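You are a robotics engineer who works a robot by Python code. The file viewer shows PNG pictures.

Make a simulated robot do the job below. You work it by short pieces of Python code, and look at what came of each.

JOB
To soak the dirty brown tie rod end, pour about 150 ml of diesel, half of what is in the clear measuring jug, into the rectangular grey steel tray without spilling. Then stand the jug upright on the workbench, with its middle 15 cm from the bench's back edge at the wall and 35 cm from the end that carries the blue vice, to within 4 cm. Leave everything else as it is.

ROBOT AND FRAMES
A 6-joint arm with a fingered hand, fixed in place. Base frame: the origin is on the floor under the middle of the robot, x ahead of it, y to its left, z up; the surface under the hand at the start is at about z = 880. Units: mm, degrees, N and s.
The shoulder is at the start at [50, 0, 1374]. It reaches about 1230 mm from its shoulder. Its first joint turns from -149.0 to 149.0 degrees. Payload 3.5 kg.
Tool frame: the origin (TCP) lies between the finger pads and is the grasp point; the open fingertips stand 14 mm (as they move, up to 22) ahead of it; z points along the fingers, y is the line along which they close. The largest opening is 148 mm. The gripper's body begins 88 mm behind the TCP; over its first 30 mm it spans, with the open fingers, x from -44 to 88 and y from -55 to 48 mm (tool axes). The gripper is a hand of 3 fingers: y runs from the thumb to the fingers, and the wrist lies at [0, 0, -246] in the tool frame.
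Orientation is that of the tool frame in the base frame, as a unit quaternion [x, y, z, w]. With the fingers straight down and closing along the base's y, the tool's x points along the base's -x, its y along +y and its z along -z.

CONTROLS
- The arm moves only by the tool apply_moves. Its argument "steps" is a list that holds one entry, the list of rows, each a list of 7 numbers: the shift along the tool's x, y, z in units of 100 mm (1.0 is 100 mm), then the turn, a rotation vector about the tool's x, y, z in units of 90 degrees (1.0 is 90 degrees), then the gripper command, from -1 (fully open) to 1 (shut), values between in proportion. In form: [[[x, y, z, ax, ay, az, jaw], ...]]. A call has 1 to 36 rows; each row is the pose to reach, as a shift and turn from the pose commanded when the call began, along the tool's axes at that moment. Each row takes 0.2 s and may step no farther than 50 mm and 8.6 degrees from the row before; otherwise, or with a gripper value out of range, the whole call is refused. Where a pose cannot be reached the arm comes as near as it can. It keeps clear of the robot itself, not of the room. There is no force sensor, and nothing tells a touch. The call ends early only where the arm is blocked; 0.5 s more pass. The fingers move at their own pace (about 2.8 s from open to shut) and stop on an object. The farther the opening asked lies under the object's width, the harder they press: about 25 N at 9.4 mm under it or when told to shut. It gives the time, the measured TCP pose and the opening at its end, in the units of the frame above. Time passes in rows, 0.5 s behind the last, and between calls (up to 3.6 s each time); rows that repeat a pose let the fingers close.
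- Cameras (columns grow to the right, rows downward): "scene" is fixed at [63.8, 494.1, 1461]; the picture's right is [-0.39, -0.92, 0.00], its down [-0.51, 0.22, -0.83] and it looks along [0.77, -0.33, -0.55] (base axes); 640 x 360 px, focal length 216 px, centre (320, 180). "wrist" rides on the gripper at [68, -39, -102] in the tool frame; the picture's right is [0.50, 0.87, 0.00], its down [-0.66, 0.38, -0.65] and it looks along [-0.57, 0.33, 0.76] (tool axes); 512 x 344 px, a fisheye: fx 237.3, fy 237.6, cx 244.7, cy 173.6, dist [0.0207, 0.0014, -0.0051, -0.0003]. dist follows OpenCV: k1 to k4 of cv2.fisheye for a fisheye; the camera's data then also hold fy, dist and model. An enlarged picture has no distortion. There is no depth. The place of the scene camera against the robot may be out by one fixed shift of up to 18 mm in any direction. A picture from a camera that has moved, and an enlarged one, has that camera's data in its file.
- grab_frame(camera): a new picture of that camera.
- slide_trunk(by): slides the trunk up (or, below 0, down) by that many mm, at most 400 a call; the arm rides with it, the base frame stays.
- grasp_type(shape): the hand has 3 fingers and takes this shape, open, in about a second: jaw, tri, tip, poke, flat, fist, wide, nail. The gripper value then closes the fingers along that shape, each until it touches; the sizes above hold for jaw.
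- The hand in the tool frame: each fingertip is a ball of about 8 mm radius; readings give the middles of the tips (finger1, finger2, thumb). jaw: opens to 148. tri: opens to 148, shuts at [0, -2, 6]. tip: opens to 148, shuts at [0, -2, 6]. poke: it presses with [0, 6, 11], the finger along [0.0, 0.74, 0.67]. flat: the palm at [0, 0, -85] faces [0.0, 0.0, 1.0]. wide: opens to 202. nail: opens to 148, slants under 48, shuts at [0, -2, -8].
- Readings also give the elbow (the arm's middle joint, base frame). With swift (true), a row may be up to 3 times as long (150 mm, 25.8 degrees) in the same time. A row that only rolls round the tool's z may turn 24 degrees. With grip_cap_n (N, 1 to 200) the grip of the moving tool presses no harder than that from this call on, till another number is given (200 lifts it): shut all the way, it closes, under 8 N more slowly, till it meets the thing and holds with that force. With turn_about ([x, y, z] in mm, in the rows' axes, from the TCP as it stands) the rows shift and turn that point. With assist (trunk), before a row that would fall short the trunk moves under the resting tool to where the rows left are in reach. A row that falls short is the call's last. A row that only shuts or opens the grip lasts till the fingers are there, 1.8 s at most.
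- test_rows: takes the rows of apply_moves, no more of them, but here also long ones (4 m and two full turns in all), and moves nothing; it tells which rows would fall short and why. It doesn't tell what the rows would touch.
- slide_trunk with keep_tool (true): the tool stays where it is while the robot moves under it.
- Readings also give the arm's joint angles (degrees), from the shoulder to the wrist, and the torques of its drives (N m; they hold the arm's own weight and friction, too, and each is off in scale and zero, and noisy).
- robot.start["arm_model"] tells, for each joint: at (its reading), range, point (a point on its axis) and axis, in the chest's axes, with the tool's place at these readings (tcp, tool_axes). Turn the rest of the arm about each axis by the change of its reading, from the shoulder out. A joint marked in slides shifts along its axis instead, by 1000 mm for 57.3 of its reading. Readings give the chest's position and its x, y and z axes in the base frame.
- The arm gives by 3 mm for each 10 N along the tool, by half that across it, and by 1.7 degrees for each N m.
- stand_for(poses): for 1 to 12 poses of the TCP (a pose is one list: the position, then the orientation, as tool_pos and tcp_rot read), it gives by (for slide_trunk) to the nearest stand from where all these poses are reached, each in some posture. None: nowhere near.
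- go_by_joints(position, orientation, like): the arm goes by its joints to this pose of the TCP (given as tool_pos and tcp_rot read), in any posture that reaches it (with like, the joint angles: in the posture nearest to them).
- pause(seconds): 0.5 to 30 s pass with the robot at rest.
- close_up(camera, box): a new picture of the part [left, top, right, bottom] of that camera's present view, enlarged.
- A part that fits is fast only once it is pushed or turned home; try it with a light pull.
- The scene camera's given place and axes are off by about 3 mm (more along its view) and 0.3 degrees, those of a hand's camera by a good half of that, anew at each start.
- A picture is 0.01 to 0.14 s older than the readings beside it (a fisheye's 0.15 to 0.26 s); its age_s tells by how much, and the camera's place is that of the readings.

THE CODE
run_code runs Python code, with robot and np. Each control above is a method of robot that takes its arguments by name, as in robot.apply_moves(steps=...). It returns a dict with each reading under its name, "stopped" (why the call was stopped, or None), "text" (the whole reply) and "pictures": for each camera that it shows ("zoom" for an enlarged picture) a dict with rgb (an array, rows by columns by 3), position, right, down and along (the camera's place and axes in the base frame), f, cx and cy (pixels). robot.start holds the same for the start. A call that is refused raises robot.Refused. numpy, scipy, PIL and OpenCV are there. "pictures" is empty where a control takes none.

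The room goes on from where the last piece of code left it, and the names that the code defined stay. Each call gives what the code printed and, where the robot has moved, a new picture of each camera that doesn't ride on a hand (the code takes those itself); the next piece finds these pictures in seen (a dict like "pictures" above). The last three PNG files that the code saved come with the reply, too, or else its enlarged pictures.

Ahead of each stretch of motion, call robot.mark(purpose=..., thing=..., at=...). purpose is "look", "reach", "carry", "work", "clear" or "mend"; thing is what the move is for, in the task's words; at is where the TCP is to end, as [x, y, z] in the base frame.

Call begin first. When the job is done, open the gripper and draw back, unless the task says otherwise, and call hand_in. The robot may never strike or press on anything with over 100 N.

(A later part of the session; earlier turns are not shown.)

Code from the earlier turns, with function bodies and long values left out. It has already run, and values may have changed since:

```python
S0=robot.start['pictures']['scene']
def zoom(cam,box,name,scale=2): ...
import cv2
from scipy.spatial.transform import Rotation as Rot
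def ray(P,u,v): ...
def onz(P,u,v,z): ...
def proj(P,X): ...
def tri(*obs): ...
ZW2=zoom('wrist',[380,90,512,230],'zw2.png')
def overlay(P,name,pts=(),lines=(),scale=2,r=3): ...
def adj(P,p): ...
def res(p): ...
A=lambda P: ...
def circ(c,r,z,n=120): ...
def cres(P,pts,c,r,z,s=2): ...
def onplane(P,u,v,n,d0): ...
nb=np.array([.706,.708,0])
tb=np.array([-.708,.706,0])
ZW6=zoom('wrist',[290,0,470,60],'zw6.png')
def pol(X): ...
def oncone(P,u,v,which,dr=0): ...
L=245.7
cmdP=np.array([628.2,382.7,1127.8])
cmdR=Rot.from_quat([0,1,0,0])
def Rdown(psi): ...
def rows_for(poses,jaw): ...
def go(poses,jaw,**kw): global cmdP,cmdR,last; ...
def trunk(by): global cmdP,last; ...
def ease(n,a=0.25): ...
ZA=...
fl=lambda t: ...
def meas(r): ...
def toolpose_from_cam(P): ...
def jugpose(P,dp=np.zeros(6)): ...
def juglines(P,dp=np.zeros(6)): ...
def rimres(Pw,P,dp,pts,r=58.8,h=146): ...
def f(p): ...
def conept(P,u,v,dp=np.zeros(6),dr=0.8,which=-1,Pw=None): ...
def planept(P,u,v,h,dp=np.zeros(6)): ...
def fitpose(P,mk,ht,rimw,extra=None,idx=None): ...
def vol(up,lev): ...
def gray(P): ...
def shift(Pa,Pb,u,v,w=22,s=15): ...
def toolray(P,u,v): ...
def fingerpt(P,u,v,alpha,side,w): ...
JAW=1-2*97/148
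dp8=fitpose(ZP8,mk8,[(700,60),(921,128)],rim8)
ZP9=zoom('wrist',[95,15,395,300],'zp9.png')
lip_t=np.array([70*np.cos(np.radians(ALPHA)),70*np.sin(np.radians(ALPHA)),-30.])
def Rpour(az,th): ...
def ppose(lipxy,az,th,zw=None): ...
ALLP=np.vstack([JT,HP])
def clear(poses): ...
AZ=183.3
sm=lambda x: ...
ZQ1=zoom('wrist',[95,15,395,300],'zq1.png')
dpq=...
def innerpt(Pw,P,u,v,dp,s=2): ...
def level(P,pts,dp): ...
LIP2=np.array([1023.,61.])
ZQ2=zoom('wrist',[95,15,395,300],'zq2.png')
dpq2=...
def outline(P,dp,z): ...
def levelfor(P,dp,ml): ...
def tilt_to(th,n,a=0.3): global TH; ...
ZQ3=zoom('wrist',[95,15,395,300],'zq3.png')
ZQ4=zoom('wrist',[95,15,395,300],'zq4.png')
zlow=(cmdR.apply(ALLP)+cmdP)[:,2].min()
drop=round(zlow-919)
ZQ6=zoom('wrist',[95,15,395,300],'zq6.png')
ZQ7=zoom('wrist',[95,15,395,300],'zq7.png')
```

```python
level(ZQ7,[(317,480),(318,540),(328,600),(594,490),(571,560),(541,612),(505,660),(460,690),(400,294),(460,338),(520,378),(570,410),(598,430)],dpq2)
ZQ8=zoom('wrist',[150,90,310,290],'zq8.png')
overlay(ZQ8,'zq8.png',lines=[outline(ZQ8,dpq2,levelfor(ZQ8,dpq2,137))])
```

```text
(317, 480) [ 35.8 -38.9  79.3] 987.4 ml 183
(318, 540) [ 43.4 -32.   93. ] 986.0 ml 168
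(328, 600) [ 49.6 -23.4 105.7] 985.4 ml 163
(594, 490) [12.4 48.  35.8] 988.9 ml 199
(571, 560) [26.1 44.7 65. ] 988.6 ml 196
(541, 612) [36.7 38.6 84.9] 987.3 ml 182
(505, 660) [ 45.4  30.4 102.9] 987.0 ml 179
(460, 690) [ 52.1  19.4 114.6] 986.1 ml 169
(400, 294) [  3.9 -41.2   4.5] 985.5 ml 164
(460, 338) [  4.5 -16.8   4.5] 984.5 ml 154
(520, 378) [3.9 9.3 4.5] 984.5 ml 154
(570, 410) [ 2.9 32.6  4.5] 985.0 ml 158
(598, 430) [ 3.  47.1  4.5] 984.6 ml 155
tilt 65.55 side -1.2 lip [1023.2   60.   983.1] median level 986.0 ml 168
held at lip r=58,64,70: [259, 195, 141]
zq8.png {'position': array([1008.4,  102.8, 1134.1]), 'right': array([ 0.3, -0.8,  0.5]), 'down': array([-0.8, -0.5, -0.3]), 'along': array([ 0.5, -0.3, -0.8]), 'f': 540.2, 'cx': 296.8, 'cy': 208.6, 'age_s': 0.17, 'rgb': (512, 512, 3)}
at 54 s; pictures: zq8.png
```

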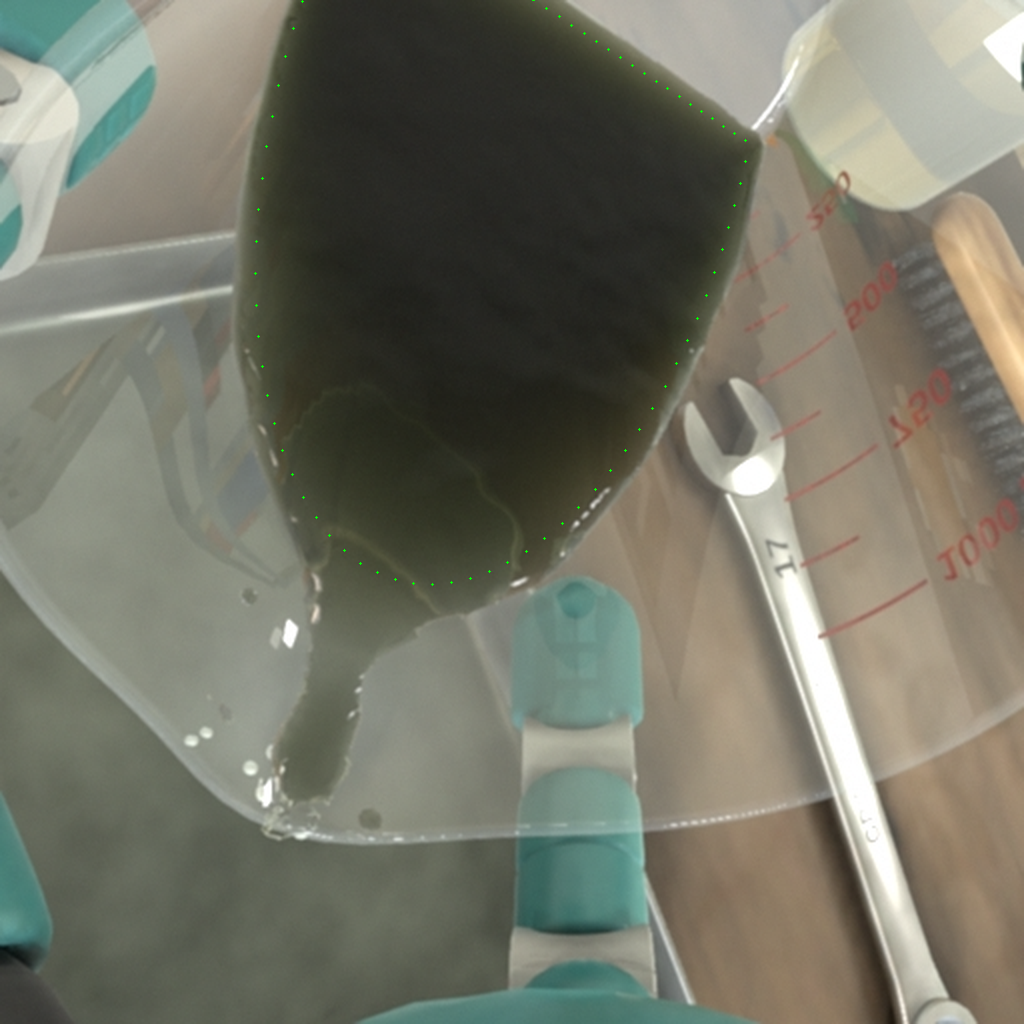

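```python
tilt_to(67.4,5)
ZQ9=zoom('wrist',[95,15,395,300],'zq9.png')
overlay(ZQ9,'zq9.png',lines=[outline(ZQ9,dpq2,levelfor(ZQ9,dpq2,137))])
```

```text
({'stud': 66, 'spray': 309, 'funnel': 73, 'bottle': 131, 'grease': 458, 'rod': 389}, 'zmin', 941, 'wrist to cabinet', 401)
time: 55.3
tool_pos: [1078.1, 62.6, 1039.7]
tcp_rot: [0.831, 0.06, 0.554, 0.007]
opening: 107.7
shape: jaw
fingertips: [[54.3, 29.1, 5.9], [-53.7, 27.7, 5.9], [-0.2, -62.2, 6.3]]
joint angles: [-3.5, 0.0, 9.8, 11.0, -0.3, -22.7, 85.4]
joint torques: [0.13, 0.0, 0.37, 0.33, -0.05, 1.85, 0.0]
elbow: [750.7, 41.6, 1134.0]
joints allow a turn about the tool's z of: [80.0, -260.0]
trunk travel left (down, up): [-648.0, 322.0]
chest position: [0.2, -1.8, 1134.0]
chest axes: [[1.0, 0.0, -0.0004], [0.0, 1.0, -0.0001], [0.0004, 0.0001, 1.0]]
zq9.png {'position': array([1006. ,  102.5, 1138.9]), 'right': array([ 0.3, -0.8,  0.5]), 'down': array([-0.8, -0.5, -0.3]), 'along': array([ 0.5, -0.3, -0.8]), 'f': 292.0, 'cx': 255.1, 'cy': 291.1, 'age_s': 0.181, 'rgb': (512, 512, 3)}
at 55 s; pictures: scene, zq9.png
```

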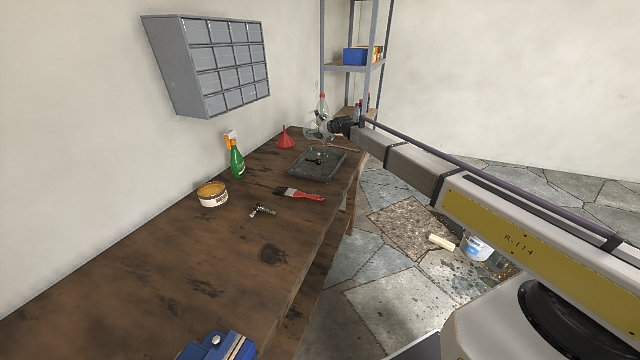

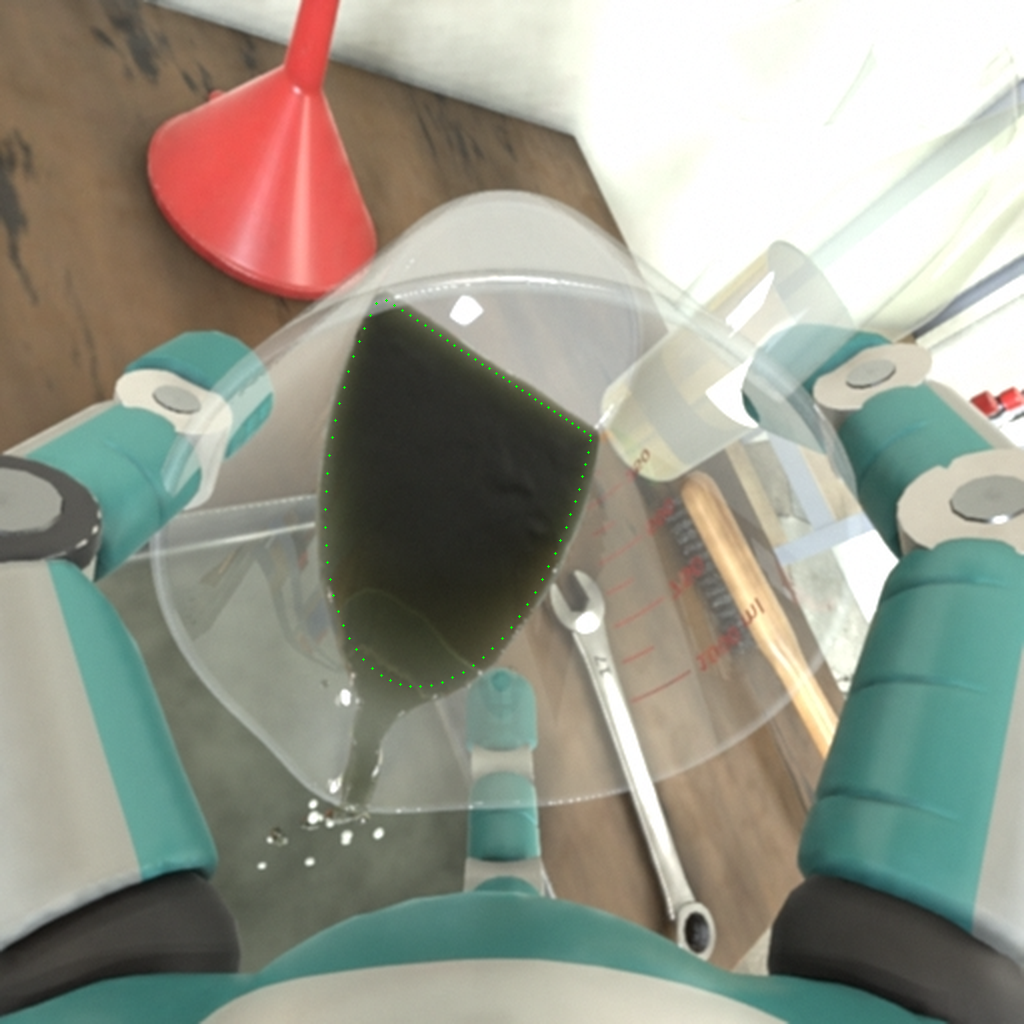

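```python
ZQ10=zoom('wrist',[95,15,395,300],'zq10.png')
def automeasure(P,dp,verbose=True):
    # find the dark liquid's edge along rays out from its middle
    g=cv2.GaussianBlur(cv2.cvtColor(P['rgb'],cv2.COLOR_RGB2GRAY).astype(np.float32),(0,0),0.8)
    from scipy.ndimage import map_coordinates
    o,R=jugpose(P,dp);up=R[2];c=np.array([450,470])/2;out={'chord':[],'left':[],'right':[],'tip':[]};pts=[]
    for a in np.radians(np.arange(0,360,5)):
        rr=np.arange(20,135,0.25);uv=c+rr[:,None]*[np.cos(a),np.sin(a)]
        val=map_coordinates(g,[uv[:,1],uv[:,0]],order=1);dv=np.gradient(val);i=np.argmax(dv>0.6*dv.max())
        i=i+np.argmax(dv[i:i+8]);u,v=uv[i]*2
        x,X=innerpt(P,P,u,v,dp)
        if x is None or v<315: continue
        k='chord' if x[2]<4.7 else ('left' if x[1]<0 else 'right') if x[2]<95 else 'tip'
        if k=='tip' and abs(x[1])<18: continue
        out[k].append(X[2]-o[2]);pts.append(X)
    print('tilt',round(np.degrees(np.arccos(up[2])),2),{k:(round(vol(up,np.median(v))),len(v)) for k,v in out.items() if v})
    return pts
for nm,P,dp in [('q1',ZQ1,dpq),('q2',ZQ2,dpq2),('q3',ZQ3,dpq2),('q4',ZQ4,dpq2),('q6',ZQ6,dpq2),('q7',ZQ7,dpq2),('q9',ZQ9,dpq2),('q10',ZQ10,dpq2)]:
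    print(nm,end=' ');pts=automeasure(P,dp)
overlay(ZQ10,'zq10.png',pts=pts,lines=[outline(ZQ10,dpq2,levelfor(ZQ10,dpq2,137))])
```

```text
zq10.png {'position': array([1006. ,  102.5, 1138.9]), 'right': array([ 0.3, -0.8,  0.5]), 'down': array([-0.8, -0.5, -0.3]), 'along': array([ 0.5, -0.3, -0.8]), 'f': 292.0, 'cx': 255.1, 'cy': 291.1, 'age_s': 0.169, 'rgb': (512, 512, 3)}
q1 tilt 49.76 {'chord': (219, 5), 'left': (284, 20), 'right': (269, 21), 'tip': (283, 5)}
q2 tilt 54.29 {'chord': (275, 6), 'left': (282, 17), 'right': (283, 19), 'tip': (278, 10)}
q3 tilt 61.73 {'chord': (253, 11), 'left': (267, 16), 'right': (256, 17), 'tip': (248, 13)}
q4 tilt 61.77 {'chord': (225, 11), 'left': (247, 18), 'right': (225, 20), 'tip': (222, 11)}
q6 tilt 65.53 {'chord': (201, 15), 'left': (210, 17), 'right': (209, 16), 'tip': (190, 12)}
q7 tilt 65.55 {'chord': (168, 16), 'left': (186, 17), 'right': (169, 18), 'tip': (164, 10)}
q9 tilt 66.88 {'chord': (161, 18), 'left': (166, 20), 'right': (161, 18), 'tip': (151, 7)}
q10 tilt 66.89 {'chord': (146, 18), 'left': (165, 17), 'right': (139, 18), 'tip': (143, 9)}
at 59 s; pictures: zq10.png
```

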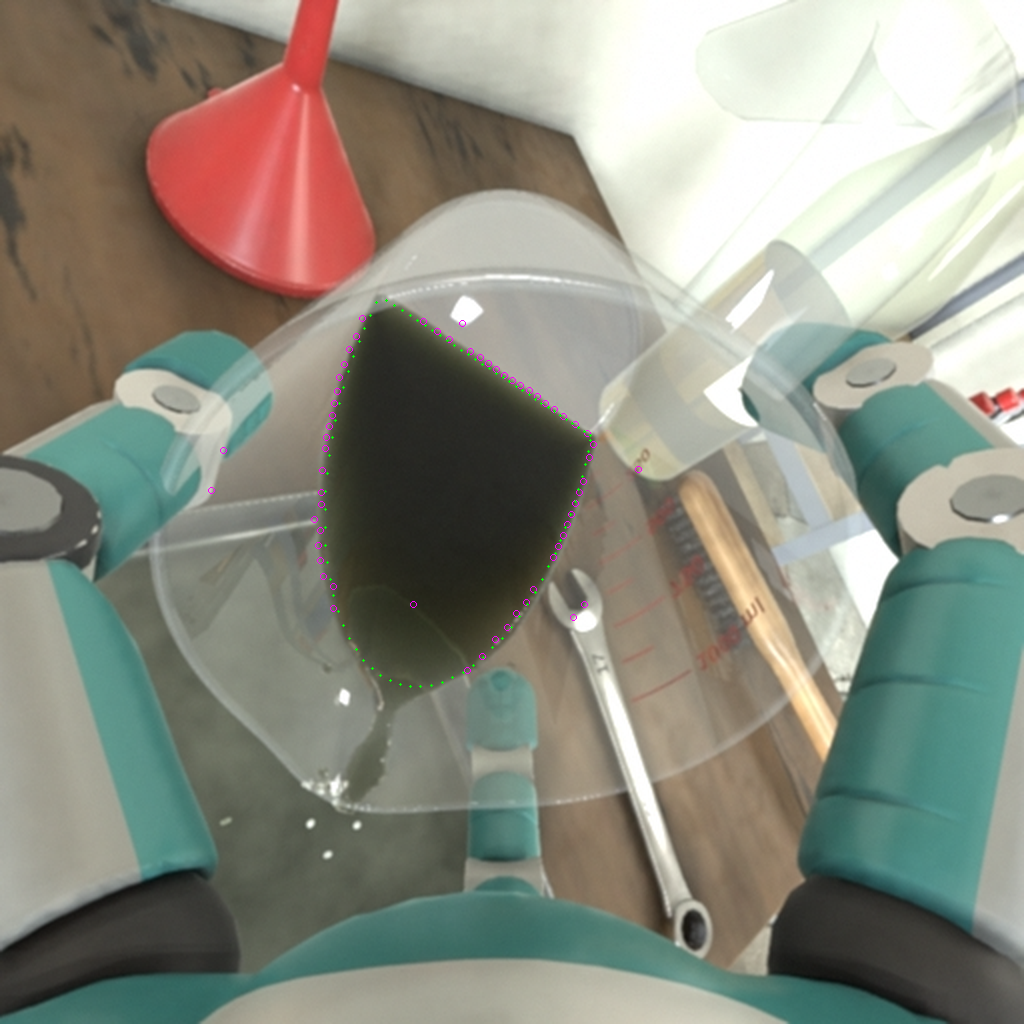

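```python
ths=[67.7,68.0]+[68.0]*10+list(68-6*ease(8,0.5))
poses=[ppose(LIP2,AZ,t) for t in ths]
print(clear(poses))
robot.mark(purpose='work',thing='pour diesel into the steel tray',at=[float(v) for v in poses[-1][0]])
go(poses,JAW);TH=62
ZQ11=zoom('wrist',[95,15,395,300],'zq11.png')
pts=automeasure(ZQ11,dpq2)
ZR11=zoom('scene',[275,115,365,185],'zr11.png')
```

```text
({'stud': 60, 'spray': 309, 'funnel': 72, 'bottle': 130, 'grease': 456, 'rod': 388}, 'zmin', 919, 'wrist to cabinet', 392)
time: 63.4
tool_pos: [1081.9, 63.4, 1017.9]
tcp_rot: [0.855, 0.061, 0.515, 0.006]
opening: 107.4
shape: jaw
fingertips: [[54.2, 29.4, 6.0], [-53.7, 27.7, 5.9], [0.1, -63.2, 6.5]]
joint angles: [-3.5, 0.0, 10.2, 11.4, -0.2, -28.0, 85.4]
joint torques: [-0.45, -0.01, 0.23, 0.22, 0.0, 1.64, 0.08]
elbow: [768.2, 48.6, 1134.0]
joints allow a turn about the tool's z of: [80.0, -260.0]
trunk travel left (down, up): [-648.0, 322.0]
chest position: [0.1, -1.8, 1134.0]
chest axes: [[1.0, 0.0, -0.0003], [0.0, 1.0, -0.0001], [0.0003, 0.0001, 1.0]]
zq11.png {'position': array([1019.9,  103.3, 1123.5]), 'right': array([ 0.3, -0.8,  0.5]), 'down': array([-0.8, -0.5, -0.2]), 'along': array([ 0.4, -0.3, -0.8]), 'f': 292.0, 'cx': 255.1, 'cy': 291.1, 'age_s': 0.178, 'rgb': (512, 512, 3)}
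tilt 61.64 {'chord': (139, 15), 'left': (155, 23), 'right': (134, 21)}
zr11.png {'position': array([  63.8,  494.1, 1461. ]), 'right': array([-0.4, -0.9,  0. ]), 'down': array([-0.5,  0.2, -0.8]), 'along': array([ 0.8, -0.3, -0.6]), 'f': 1112.0, 'cx': 320.0, 'cy': 334.3, 'age_s': 0.034, 'rgb': (360, 640, 3)}
at 64 s; pictures: scene, zq11.png, zr11.png
```

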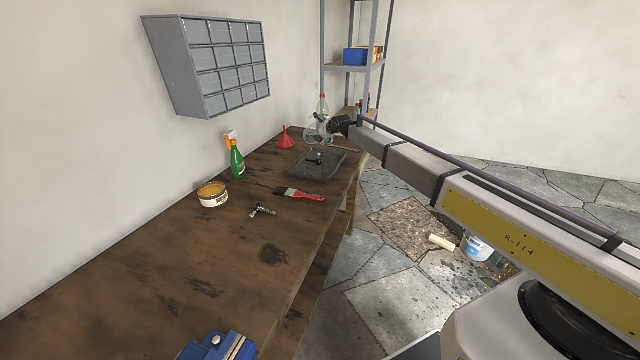

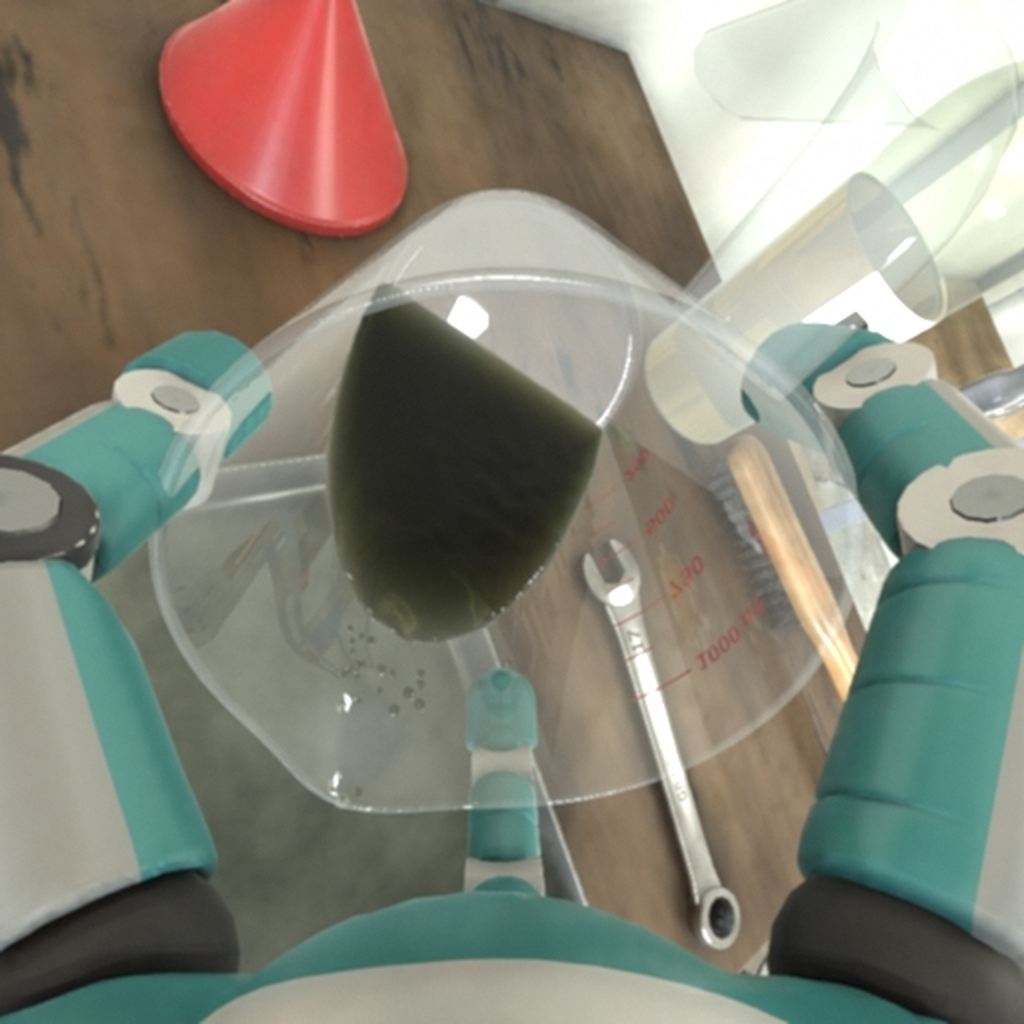

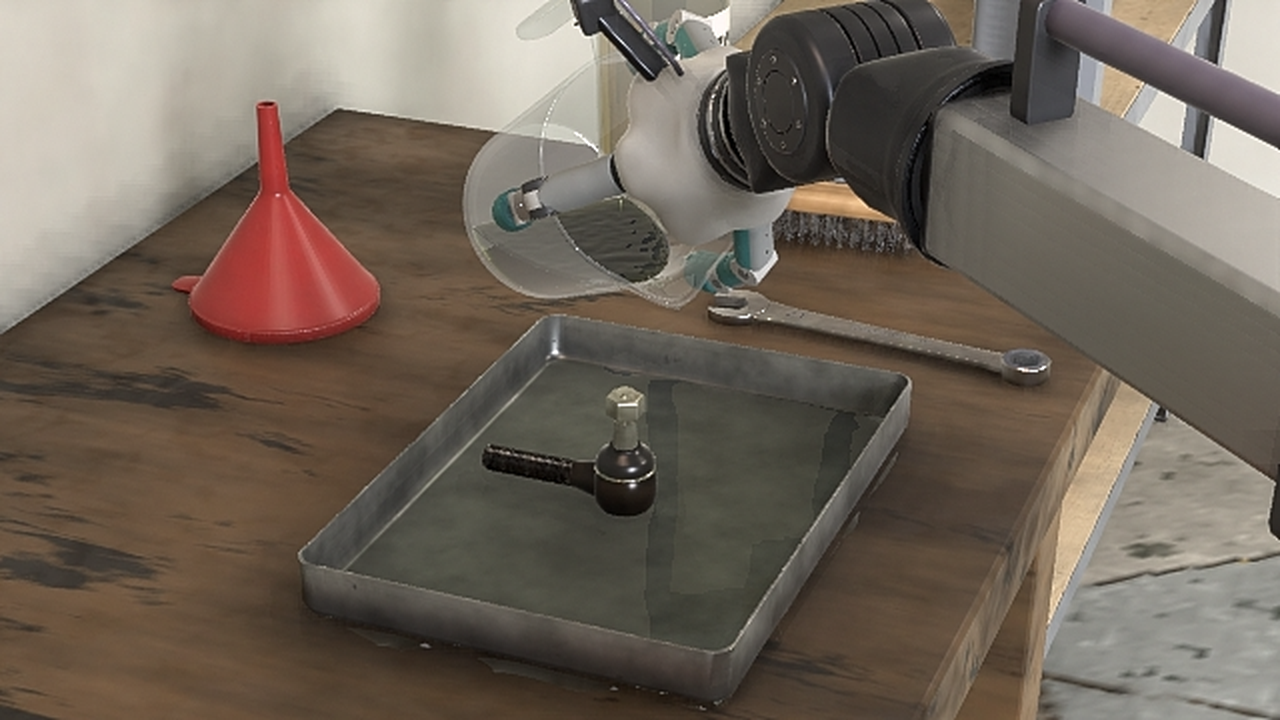

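```python
ZQ12=zoom('wrist',[95,15,395,300],'zq12.png');pts=automeasure(ZQ12,dpq2)
ZR12=zoom('scene',[284,155,350,186],'zr12.png')
ZE=zoom('scene',[0,180,260,326],'ze.png')
def edgepts(P,a,b,n=25,w=7,z=879,s=2):
    from scipy.ndimage import map_coordinates
    g=cv2.cvtColor(P['rgb'],cv2.COLOR_RGB2GRAY).astype(np.float32)
    a=np.array(a)/s;b=np.array(b)/s;d=(b-a)/np.linalg.norm(b-a);nn=np.array([-d[1],d[0]]);out=[]
    for t in np.linspace(0,1,n):
        rr=np.arange(-w,w,0.1);uv=a+(b-a)*t+rr[:,None]*nn
        val=map_coordinates(g,[uv[:,1]-.5,uv[:,0]-.5],order=1,mode='nearest');val=np.convolve(val,np.ones(11)/11,'valid');dv=np.abs(np.gradient(val))
        i=np.argmax(dv)+5;out.append(onz(P,*uv[i],z))
    return np.array(out)
E={'front w1':edgepts(ZA,(10,65),(880,1005)),'front w0':edgepts(ZW6,(10,428),(870,70)),
'back w0':edgepts(ZW2,(750,553),(815,542)),'back w0b':edgepts(ZW2,(590,575),(635,568)),'back q1':edgepts(ZQ1,(320,10),(605,52)),'back q3':edgepts(ZQ3,(350,25),(590,90)),
'back s':edgepts(A(S0),(10,793),(460,492),s=2.5),'end w0':edgepts(ZW2,(830,533),(1010,325)),'end w0b':edgepts(ZW6,(740,1010),(1015,680)),'far q1':edgepts(ZQ1,(622,66),(660,225))}
for k,X in E.items():
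    n_=X@nb;t_=X@tb
    if 'end' in k or 'far' in k: c=np.polyfit(n_,t_,1);print(k,'n',round(n_.min()),round(n_.max()),'t',round(np.median(t_),1),'slope',round(c[0],4))
    else: c=np.polyfit(t_,n_,1);print(k,'t',round(t_.min()),round(t_.max()),'n',round(np.median(n_),1),'slope',round(c[0],4))
```

```text
zq12.png {'position': array([1020.1,  103.5, 1123.4]), 'right': array([ 0.3, -0.8,  0.5]), 'down': array([-0.8, -0.5, -0.2]), 'along': array([ 0.4, -0.3, -0.8]), 'f': 292.0, 'cx': 255.1, 'cy': 291.1, 'age_s': 0.18, 'rgb': (512, 512, 3)}
tilt 61.64 {'chord': (139, 16), 'left': (154, 22), 'right': (135, 21), 'tip': (929, 1)}
zr12.png {'position': array([  63.8,  494.1, 1461. ]), 'right': array([-0.4, -0.9,  0. ]), 'down': array([-0.5,  0.2, -0.8]), 'along': array([ 0.8, -0.3, -0.6]), 'f': 2096.7, 'cx': 349.1, 'cy': 272.1, 'age_s': 0.034, 'rgb': (360, 640, 3)}
ze.png {'position': array([  63.8,  494.1, 1461. ]), 'right': array([-0.4, -0.9,  0. ]), 'down': array([-0.5,  0.2, -0.8]), 'along': array([ 0.8, -0.3, -0.6]), 'f': 532.2, 'cx': 787.7, 'cy': 0.3, 'age_s': 0.034, 'rgb': (360, 640, 3)}
front w1 t -682 90 n 580.5 slope -0.0024
front w0 t -87 190 n 580.0 slope 0.0043
back w0 t 263 389 n 1198.4 slope 0.0073
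back w0b t -98 12 n 1197.7 slope -0.0015
back q1 t -1090 -851 n 1198.4 slope 0.0005
back q3 t -1091 -872 n 1198.0 slope 0.008
back s t -154 353 n 1195.9 slope 0.0039
end w0 n 806 1167 t 399.7 slope -0.0008
end w0b n 792 981 t 399.6 slope 0.002
far q1 n 1055 1189 t -1104.0 slope 0.0012
at 64 s; pictures: zq12.png, zr12.png, ze.png
```

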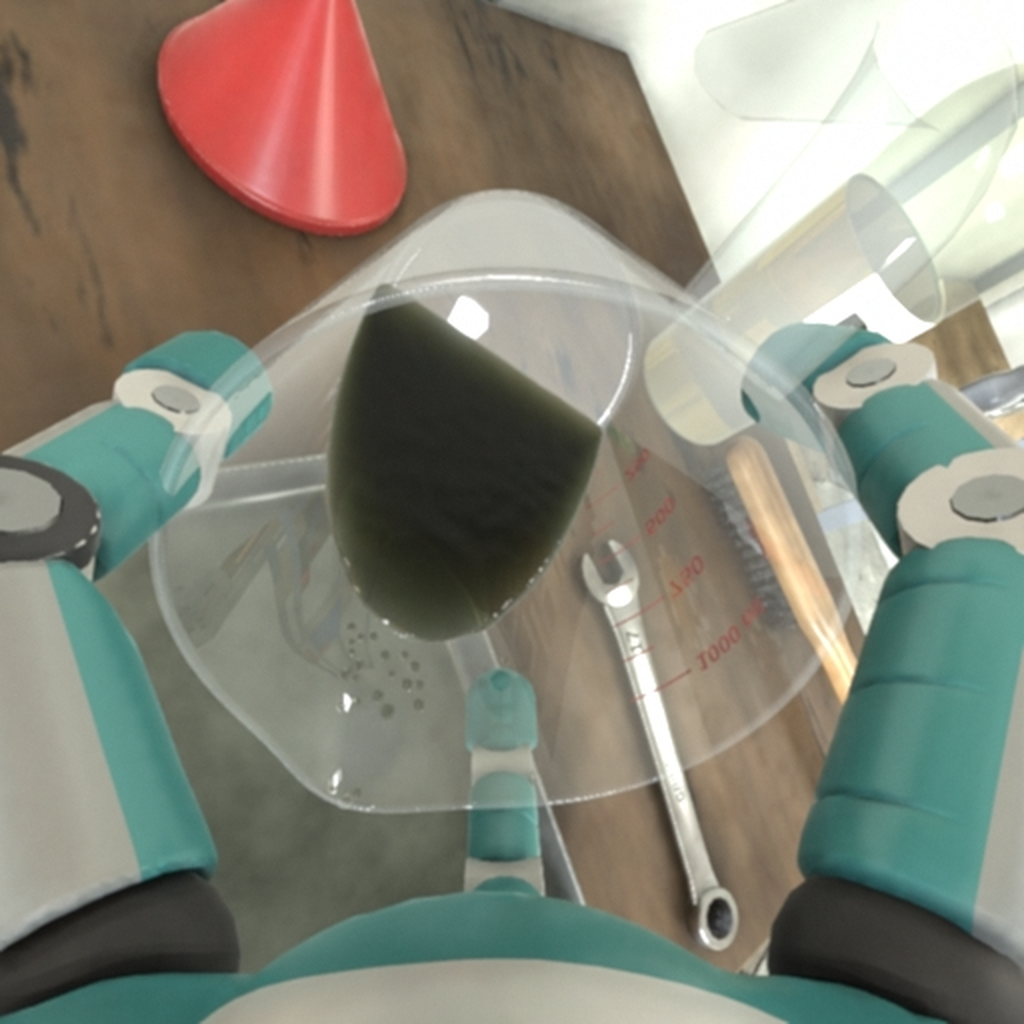

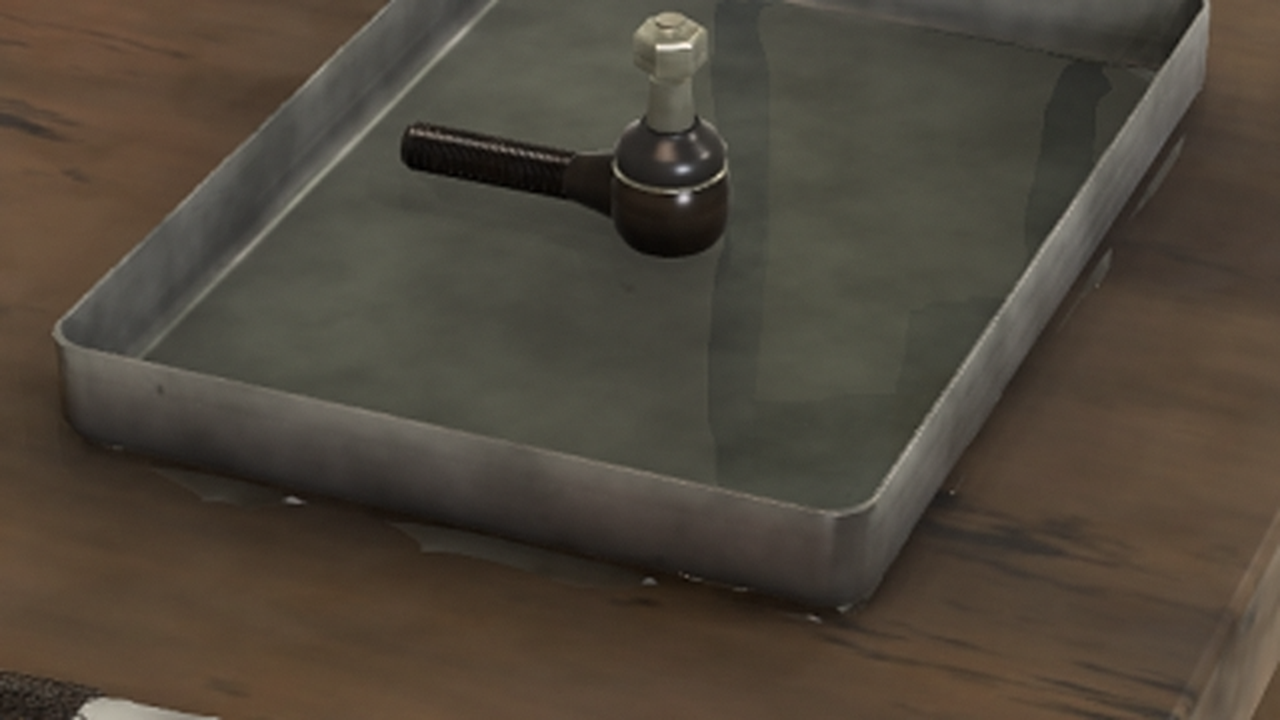

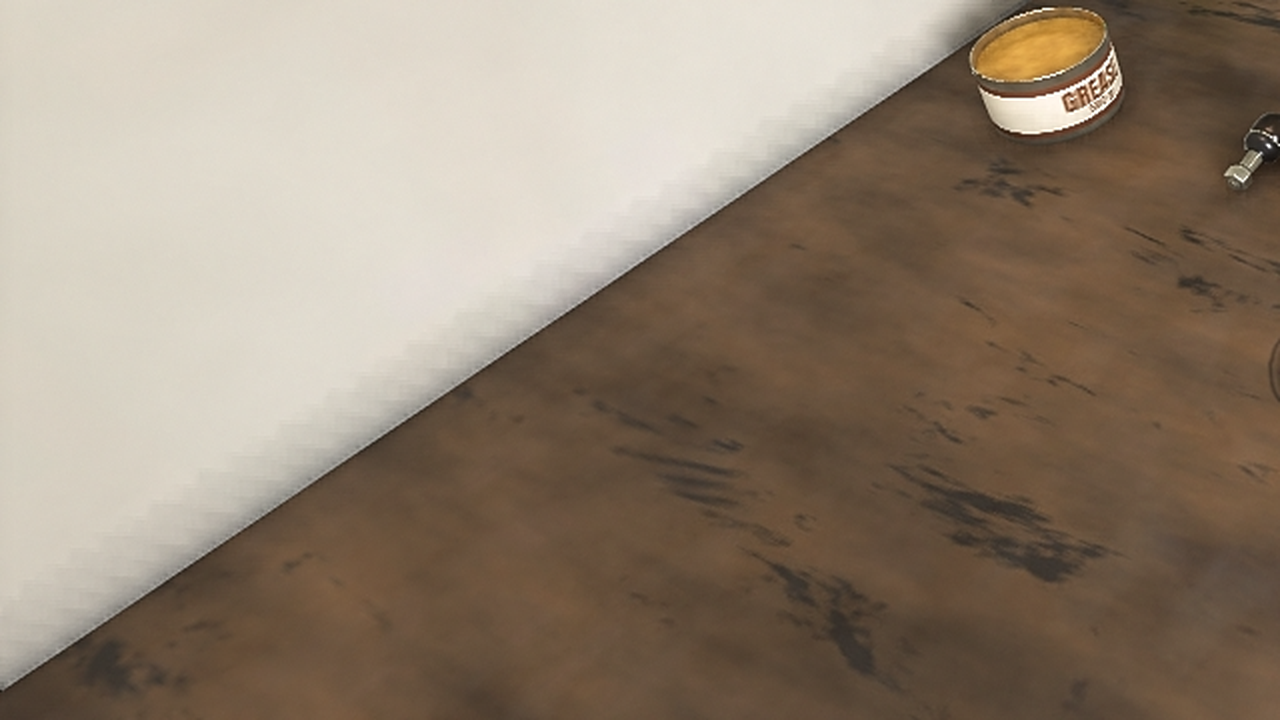

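```python
TGT=(1198-150)*nb+(399.6-350)*tb;print(TGT,np.hypot(TGT[0]-50,TGT[1]))
azT=np.degrees(np.arctan2(TGT[1],TGT[0]-50))
p,Rt=toolpose_from_cam(ZQ12);o,R=jugpose(ZQ12,dpq2);print('jug in tool',Rt.T@(o-p),(Rt.T@R[:,2]).round(4).tolist())
X=onplane(A(ZE),1040/2,80/2,np.array([-.92,.39,0]),np.array([-.92,.39,0])@np.array([882-.98*50,623-.15*50,0]));print('tin top',X)
w0=cmdP-cmdR.apply([0,0,L]);print(w0)
UP=186
def wpose(az,rad,th,zw,azs=None):
    R=Rpour(180+az if azs is None else azs,th);w=np.array([50+rad*np.cos(np.radians(az)),rad*np.sin(np.radians(az)),zw]);return w+R.apply([0,0,L]),R
az0_=np.degrees(np.arctan2(w0[1],w0[0]-50));r0_=np.hypot(w0[0]-50,w0[1])
N=36;T=(np.arange(N)+1)/N
poses2=[]
for t in T:
    s=sm((t-0.05)/0.95);az=az0_+(azT-az0_)*s
    poses2.append(wpose(az,r0_+(997-r0_)*sm((t-0.58)/0.42),62+(1.2-62)*sm(t/0.62),w0[2]+UP,AZ+(180+azT-AZ)*s))
print(clear(poses2))
print('steps',max(np.linalg.norm(poses2[i+1][0]-poses2[i][0]) for i in range(N-1)),max(np.degrees((poses2[i][1].inv()*poses2[i+1][1]).magnitude()) for i in range(N-1)))
for (p,R),t in list(zip(poses2,T))[:20:2]:
    l=p+R.apply(lip_t);print(round(62+(1.2-62)*sm(t/0.62)),round(l@nb),round(l@tb),end=' | ')
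print(robot.test_rows(steps=rows_for([(p-[0,0,UP],R) for p,R in poses2],JAW))['text'])
```

```text
[704.8 777.    0. ] 1016.0988193832329
jug in tool [  1.   -2.4 117.3] [0.0041, 0.0174, -0.9999]
tin top [834.2 618.2 932.8]
[ 865.7   51.9 1132.5]
({'stud': 68, 'spray': 93, 'funnel': 119, 'bottle': 130, 'grease': 34, 'rod': 40}, 'zmin', 953, 'wrist to cabinet', 202)
steps 33.651277470156934 4.404091375613353
62 765 -681 | 59 761 -673 | 54 760 -651 | 48 762 -616 | 40 764 -569 | 32 766 -514 | 24 765 -454 | 17 764 -392 | 10 763 -332 | 5 763 -273 | every row is in reach
fingertips at the last pose, as now bent (base frame): [[753.0, 793.0, 882.0], [688.0, 705.0, 880.0], [645.0, 801.0, 880.0]]
at 64 s; pictures: scene
```

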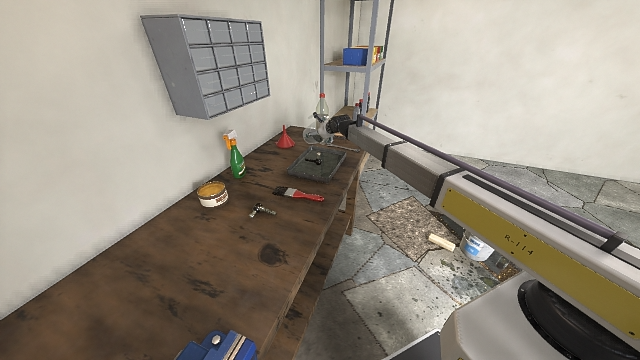

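```python
ax=Rt.T@jugpose(ZQ12,dpq2)[1][:,2];rv=np.cross(ax,[0,0,-1.])
poses3=[]
for (p,R),t in zip(poses2,T):
    w=p-R.apply([0,0,L]);R2=R*Rot.from_rotvec(rv*sm(t));poses3.append((w+R2.apply([0,0,L]),R2))
print(clear(poses3))
robot.mark(purpose='carry',thing='clear measuring jug to its spot on the workbench',at=[float(poses3[-1][0][0]),float(poses3[-1][0][1]),995])
trunk(UP)
go(poses3,JAW)
ZU1=zoom('wrist',[95,15,395,300],'zu1.png')
ZU2=zoom('wrist',[380,90,512,230],'zu2.png')
ZU3=zoom('scene',[80,120,260,290],'zu3.png')
overlay(ZU1,'zu1.png',lines=juglines(ZU1,dpq2))
overlay(A(ZU3),'zu3.png',lines=juglines(ZU1,dpq2)+[circ(TGT,40,879)])
o,R=jugpose(ZU1,dpq2);print(o,R[:,2].round(3).tolist(),o@nb,o@tb)
```

```text
({'stud': 67, 'spray': 94, 'funnel': 119, 'bottle': 130, 'grease': 34, 'rod': 40}, 'zmin', 953, 'wrist to cabinet', 202)
time: 66.7
tool_pos: [1082.4, 63.9, 1203.2]
tcp_rot: [0.854, 0.062, 0.516, 0.006]
opening: 107.4
shape: jaw
fingertips: [[54.2, 29.4, 6.0], [-53.7, 27.7, 5.9], [0.1, -63.2, 6.5]]
joint angles: [-3.5, 0.0, 10.2, 11.4, -0.3, -27.9, 85.5]
joint torques: [-0.12, 0.02, -0.24, -0.24, 0.04, 1.73, 0.03]
elbow: [761.8, 44.5, 1317.5]
trunk travel left (down, up): [-834.0, 136.0]
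chest position: [0.8, 0.5, 1317.8]
chest axes: [[1.0, 0.0, -0.0003], [0.0, 1.0, -0.0001], [0.0003, 0.0001, 1.0]]
time: 74.6
tool_pos: [697.7, 762.0, 1074.3]
tcp_rot: [0.888, 0.459, 0.019, 0.002]
opening: 107.3
shape: jaw
fingertips: [[54.2, 29.4, 6.0], [-53.7, 27.7, 5.9], [0.1, -63.2, 6.5]]
joint angles: [-49.9, 0.0, 15.7, 15.9, -1.0, -88.2, 85.3]
joint torques: [-0.01, 0.0, -0.23, -0.14, 0.01, 0.1, -0.01]
elbow: [624.7, 684.9, 1320.1]
joints allow a turn about the tool's z of: [0.0, 0.0]
trunk travel left (down, up): [-834.0, 136.0]
chest position: [0.1, -0.9, 1320.0]
chest axes: [[1.0, 0.0, -0.0002], [0.0, 1.0, -0.0004], [0.0002, 0.0004, 1.0]]
zu1.png {'position': array([ 701.6,  838.3, 1179. ]), 'right': array([ 1. , -0.1,  0. ]), 'down': array([-0.1, -0.8,  0.6]), 'along': array([-0. , -0.6, -0.8]), 'f': 292.0, 'cx': 255.1, 'cy': 291.1, 'age_s': 0.181, 'rgb': (512, 512, 3)}
zu2.png {'position': array([ 701.6,  838.3, 1179. ]), 'right': array([ 1. , -0.1,  0. ]), 'down': array([-0.1, -0.8,  0.6]), 'along': array([-0. , -0.6, -0.8]), 'f': 119.4, 'cx': 255.8, 'cy': 255.8, 'age_s': 0.181, 'rgb': (512, 512, 3)}
zu3.png {'position': array([  63.8,  494.1, 1461. ]), 'right': array([-0.4, -0.9,  0. ]), 'down': array([-0.5,  0.2, -0.8]), 'along': array([ 0.8, -0.3, -0.6]), 'f': 457.9, 'cx': 637.6, 'cy': 127.1, 'age_s': 0.035, 'rgb': (360, 640, 3)}
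[700.2 765.3 958.6] [-0.017, -0.019, 1.0] 1036.1212545284347 44.56725174585205
at 75 s; pictures: scene, zu2.png, zu1.png, zu3.png
```

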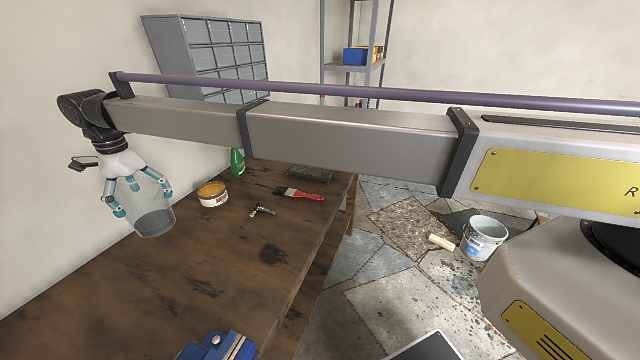

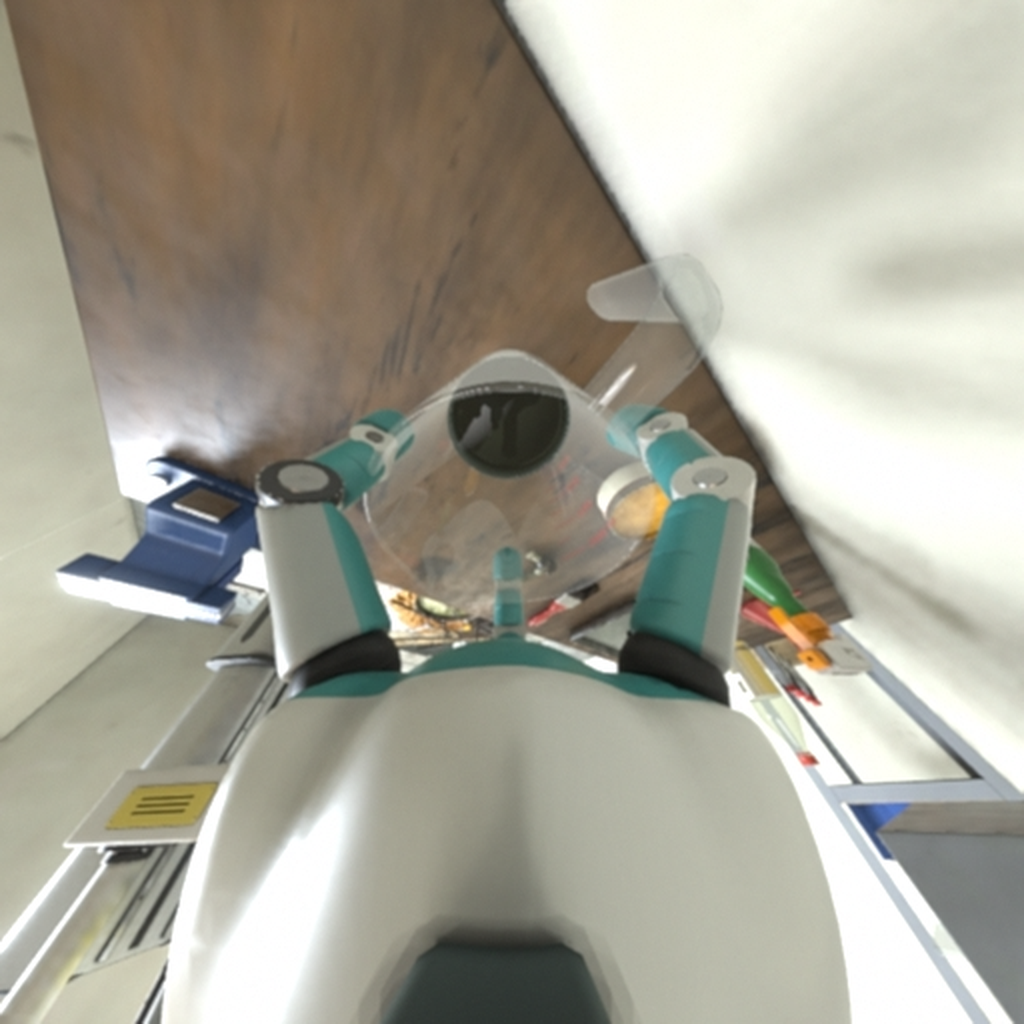

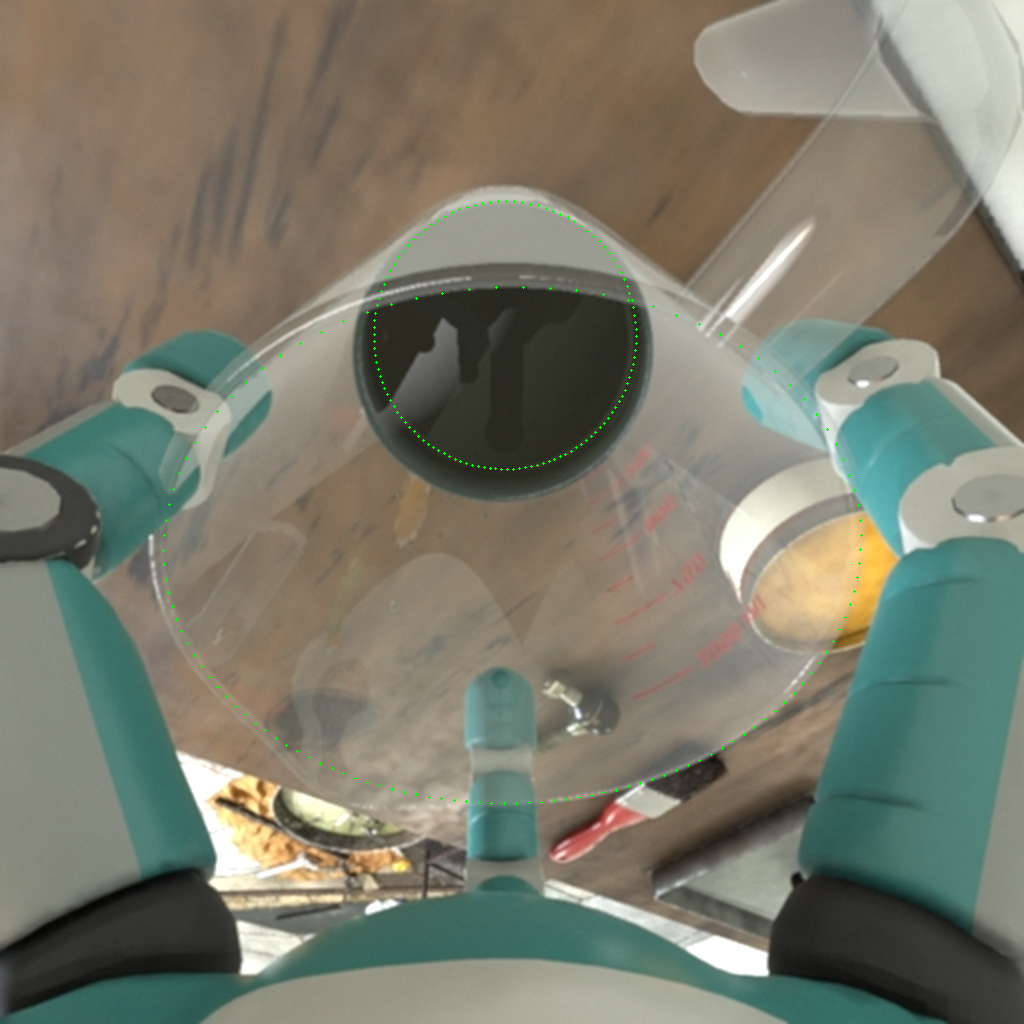

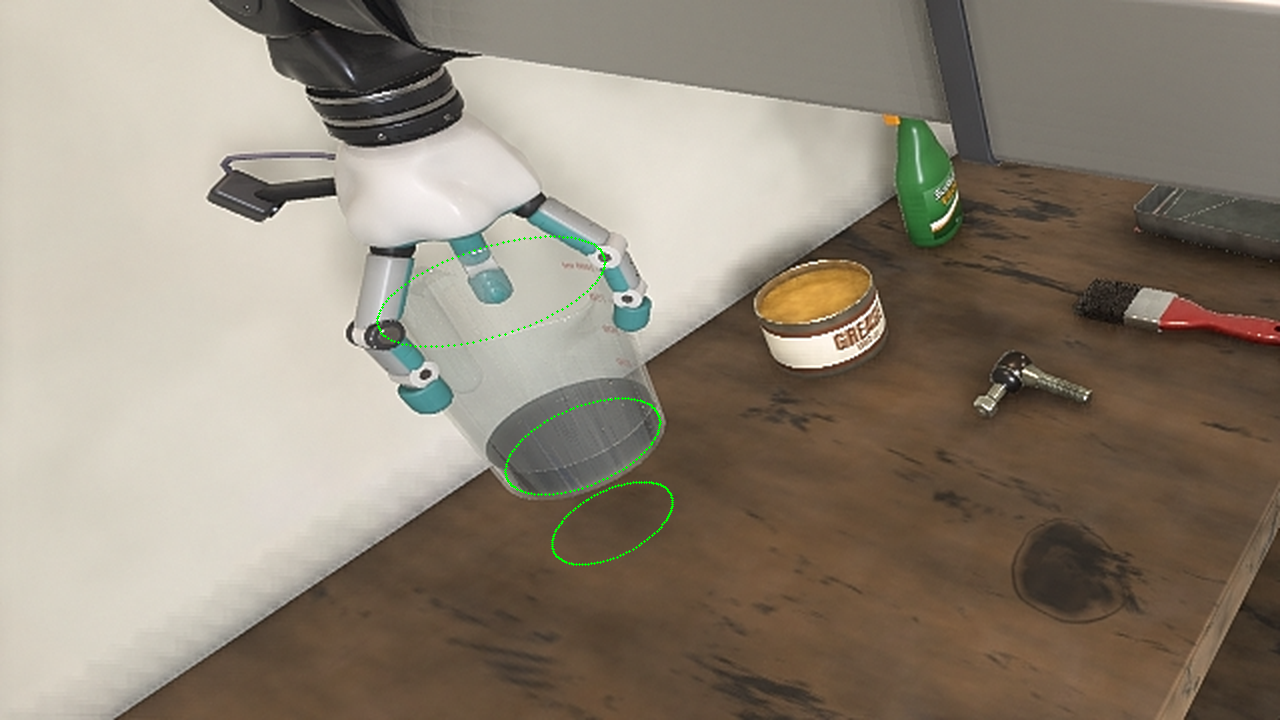

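```python
for k,X in {'back':edgepts(ZU2,(510,25),(630,240),w=5),'end':edgepts(ZU2,(15,40),(115,470),w=5)}.items():
    print(k,np.median(X@nb).round(1),np.median(X@tb).round(1),(X@nb).std().round(1),(X@tb).std().round(1))
mku=[(633,698),(692,669),(624,660),(656,645),(614,625),(663,598),(607,591),(634,577)]
dpu=fitpose(ZU1,mku,[(694,55),(922,119)],[(500,263),(400,273),(300,320),(640,279),(148,540),(780,712),(700,765),(600,799),(200,680)],idx=list(range(8)))
def upright_level(P,dp,pts):
    hs=np.arange(10,60,0.1);e=[np.mean(rimres(P,P,dp,pts,47.2+0.076*(h-4.5),h)) for h in hs];h=hs[np.argmin(np.abs(e))];return round(h,1),round(vol(np.array([0,0,1.]),h))
print('now',upright_level(ZU1,dpu,[(352,350),(653,345),(503,501),(400,462),(610,460),(505,198)]))
print('before',upright_level(ZP9,dp8,[(347,375),(676,378),(511,533),(395,488),(628,488),(511,216)]))
o,R=jugpose(ZU1,dpu);print(o,R[:,2].round(3).tolist(),'to back edge',1198-o@nb,'to end',399.6-o@tb)
ZU4=zoom('scene',[122,196,190,242],'zu4.png')
overlay(A(ZU4),'zu4.png',lines=[circ([0,0],47.2+0.076*(h-4.5),h)@R.T+o for h in (25.6,)])
```

```text
back 1200.0 115.2 0.4 40.1
end 886.8 396.6 107.7 0.8
dp [-0.96, -0.76, 16.68, -0.92, -0.82, -0.38] res [ 0.2  0.8  0.7  0.2 -0.2  1.9 -0.1  2.3  0.4  0.6  0.4  0.2 -0.3  1.9
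  0.2  1.3 -1.1 -0.7  0.8 -0.7  0.2  0.8 -0.3  0.2  0.3  0.8  1.8  2.6
  0.6]
now (np.float64(28.8), 177)
before (np.float64(45.3), 305)
[699.3 766.1 958.9] [-0.012, -0.016, 1.0] to back edge 161.92727305331323 to end 353.8447132798616
zu4.png {'position': array([  63.8,  494.1, 1461. ]), 'right': array([-0.4, -0.9,  0. ]), 'down': array([-0.5,  0.2, -0.8]), 'along': array([ 0.8, -0.3, -0.6]), 'f': 1692.2, 'cx': 1603.5, 'cy': -125.2, 'age_s': 0.035, 'rgb': (360, 640, 3)}
at 75 s; pictures: zu4.png
```

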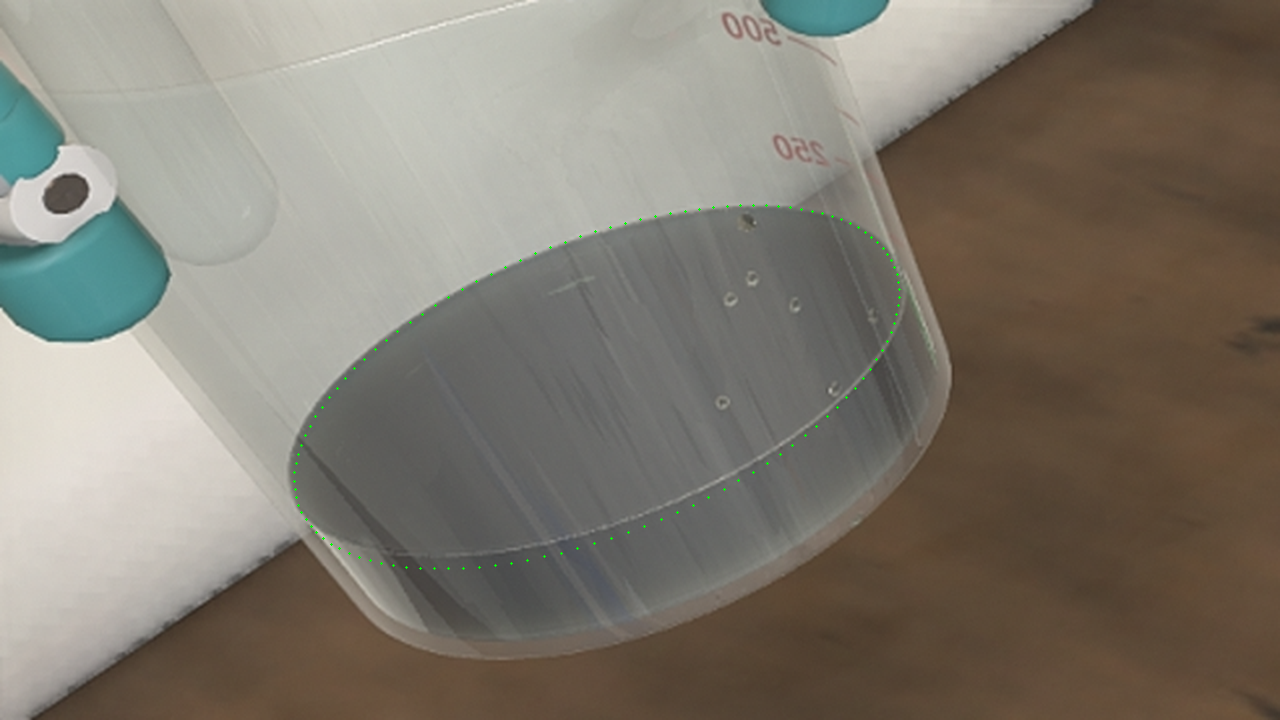

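```python
def conept2(Pw,P,u,v,dp,r0,which):
    o,R=jugpose(Pw,dp);c,d=ray(P,u/2,v/2);c=R.T@(c-o);d=R.T@d
    X=c+np.arange(300,1200,0.05)[:,None]*d;f=np.hypot(*X[:,:2].T)-(r0+(X[:,2]-4.5)*0.076)
    i=np.where(np.diff(np.sign(f)))[0]
    return X[i[which]] if len(i) else None
ZU5=zoom('scene',[150,204,182,232],'zu5.png')
ZU6=zoom('scene',[122,205,186,241],'zu6.png')
ZU7=zoom('wrist',[240,110,340,210],'zu7.png')
```

```text
zu5.png {'position': array([  63.8,  494.1, 1461. ]), 'right': array([-0.4, -0.9,  0. ]), 'down': array([-0.5,  0.2, -0.8]), 'along': array([ 0.8, -0.3, -0.6]), 'f': 2780.0, 'cx': 2300.0, 'cy': -308.6, 'age_s': 0.035, 'rgb': (360, 640, 3)}
zu6.png {'position': array([  63.8,  494.1, 1461. ]), 'right': array([-0.4, -0.9,  0. ]), 'down': array([-0.5,  0.2, -0.8]), 'along': array([ 0.8, -0.3, -0.6]), 'f': 2162.2, 'cx': 1980.0, 'cy': -250.0, 'age_s': 0.035, 'rgb': (360, 640, 3)}
zu7.png {'position': array([ 701.6,  838.3, 1179. ]), 'right': array([ 1. , -0.1,  0. ]), 'down': array([-0.1, -0.8,  0.6]), 'along': array([-0. , -0.6, -0.8]), 'f': 1127.5, 'cx': 22.8, 'cy': 327.2, 'age_s': 0.181, 'rgb': (512, 512, 3)}
at 75 s; pictures: zu5.png, zu6.png, zu7.png
```

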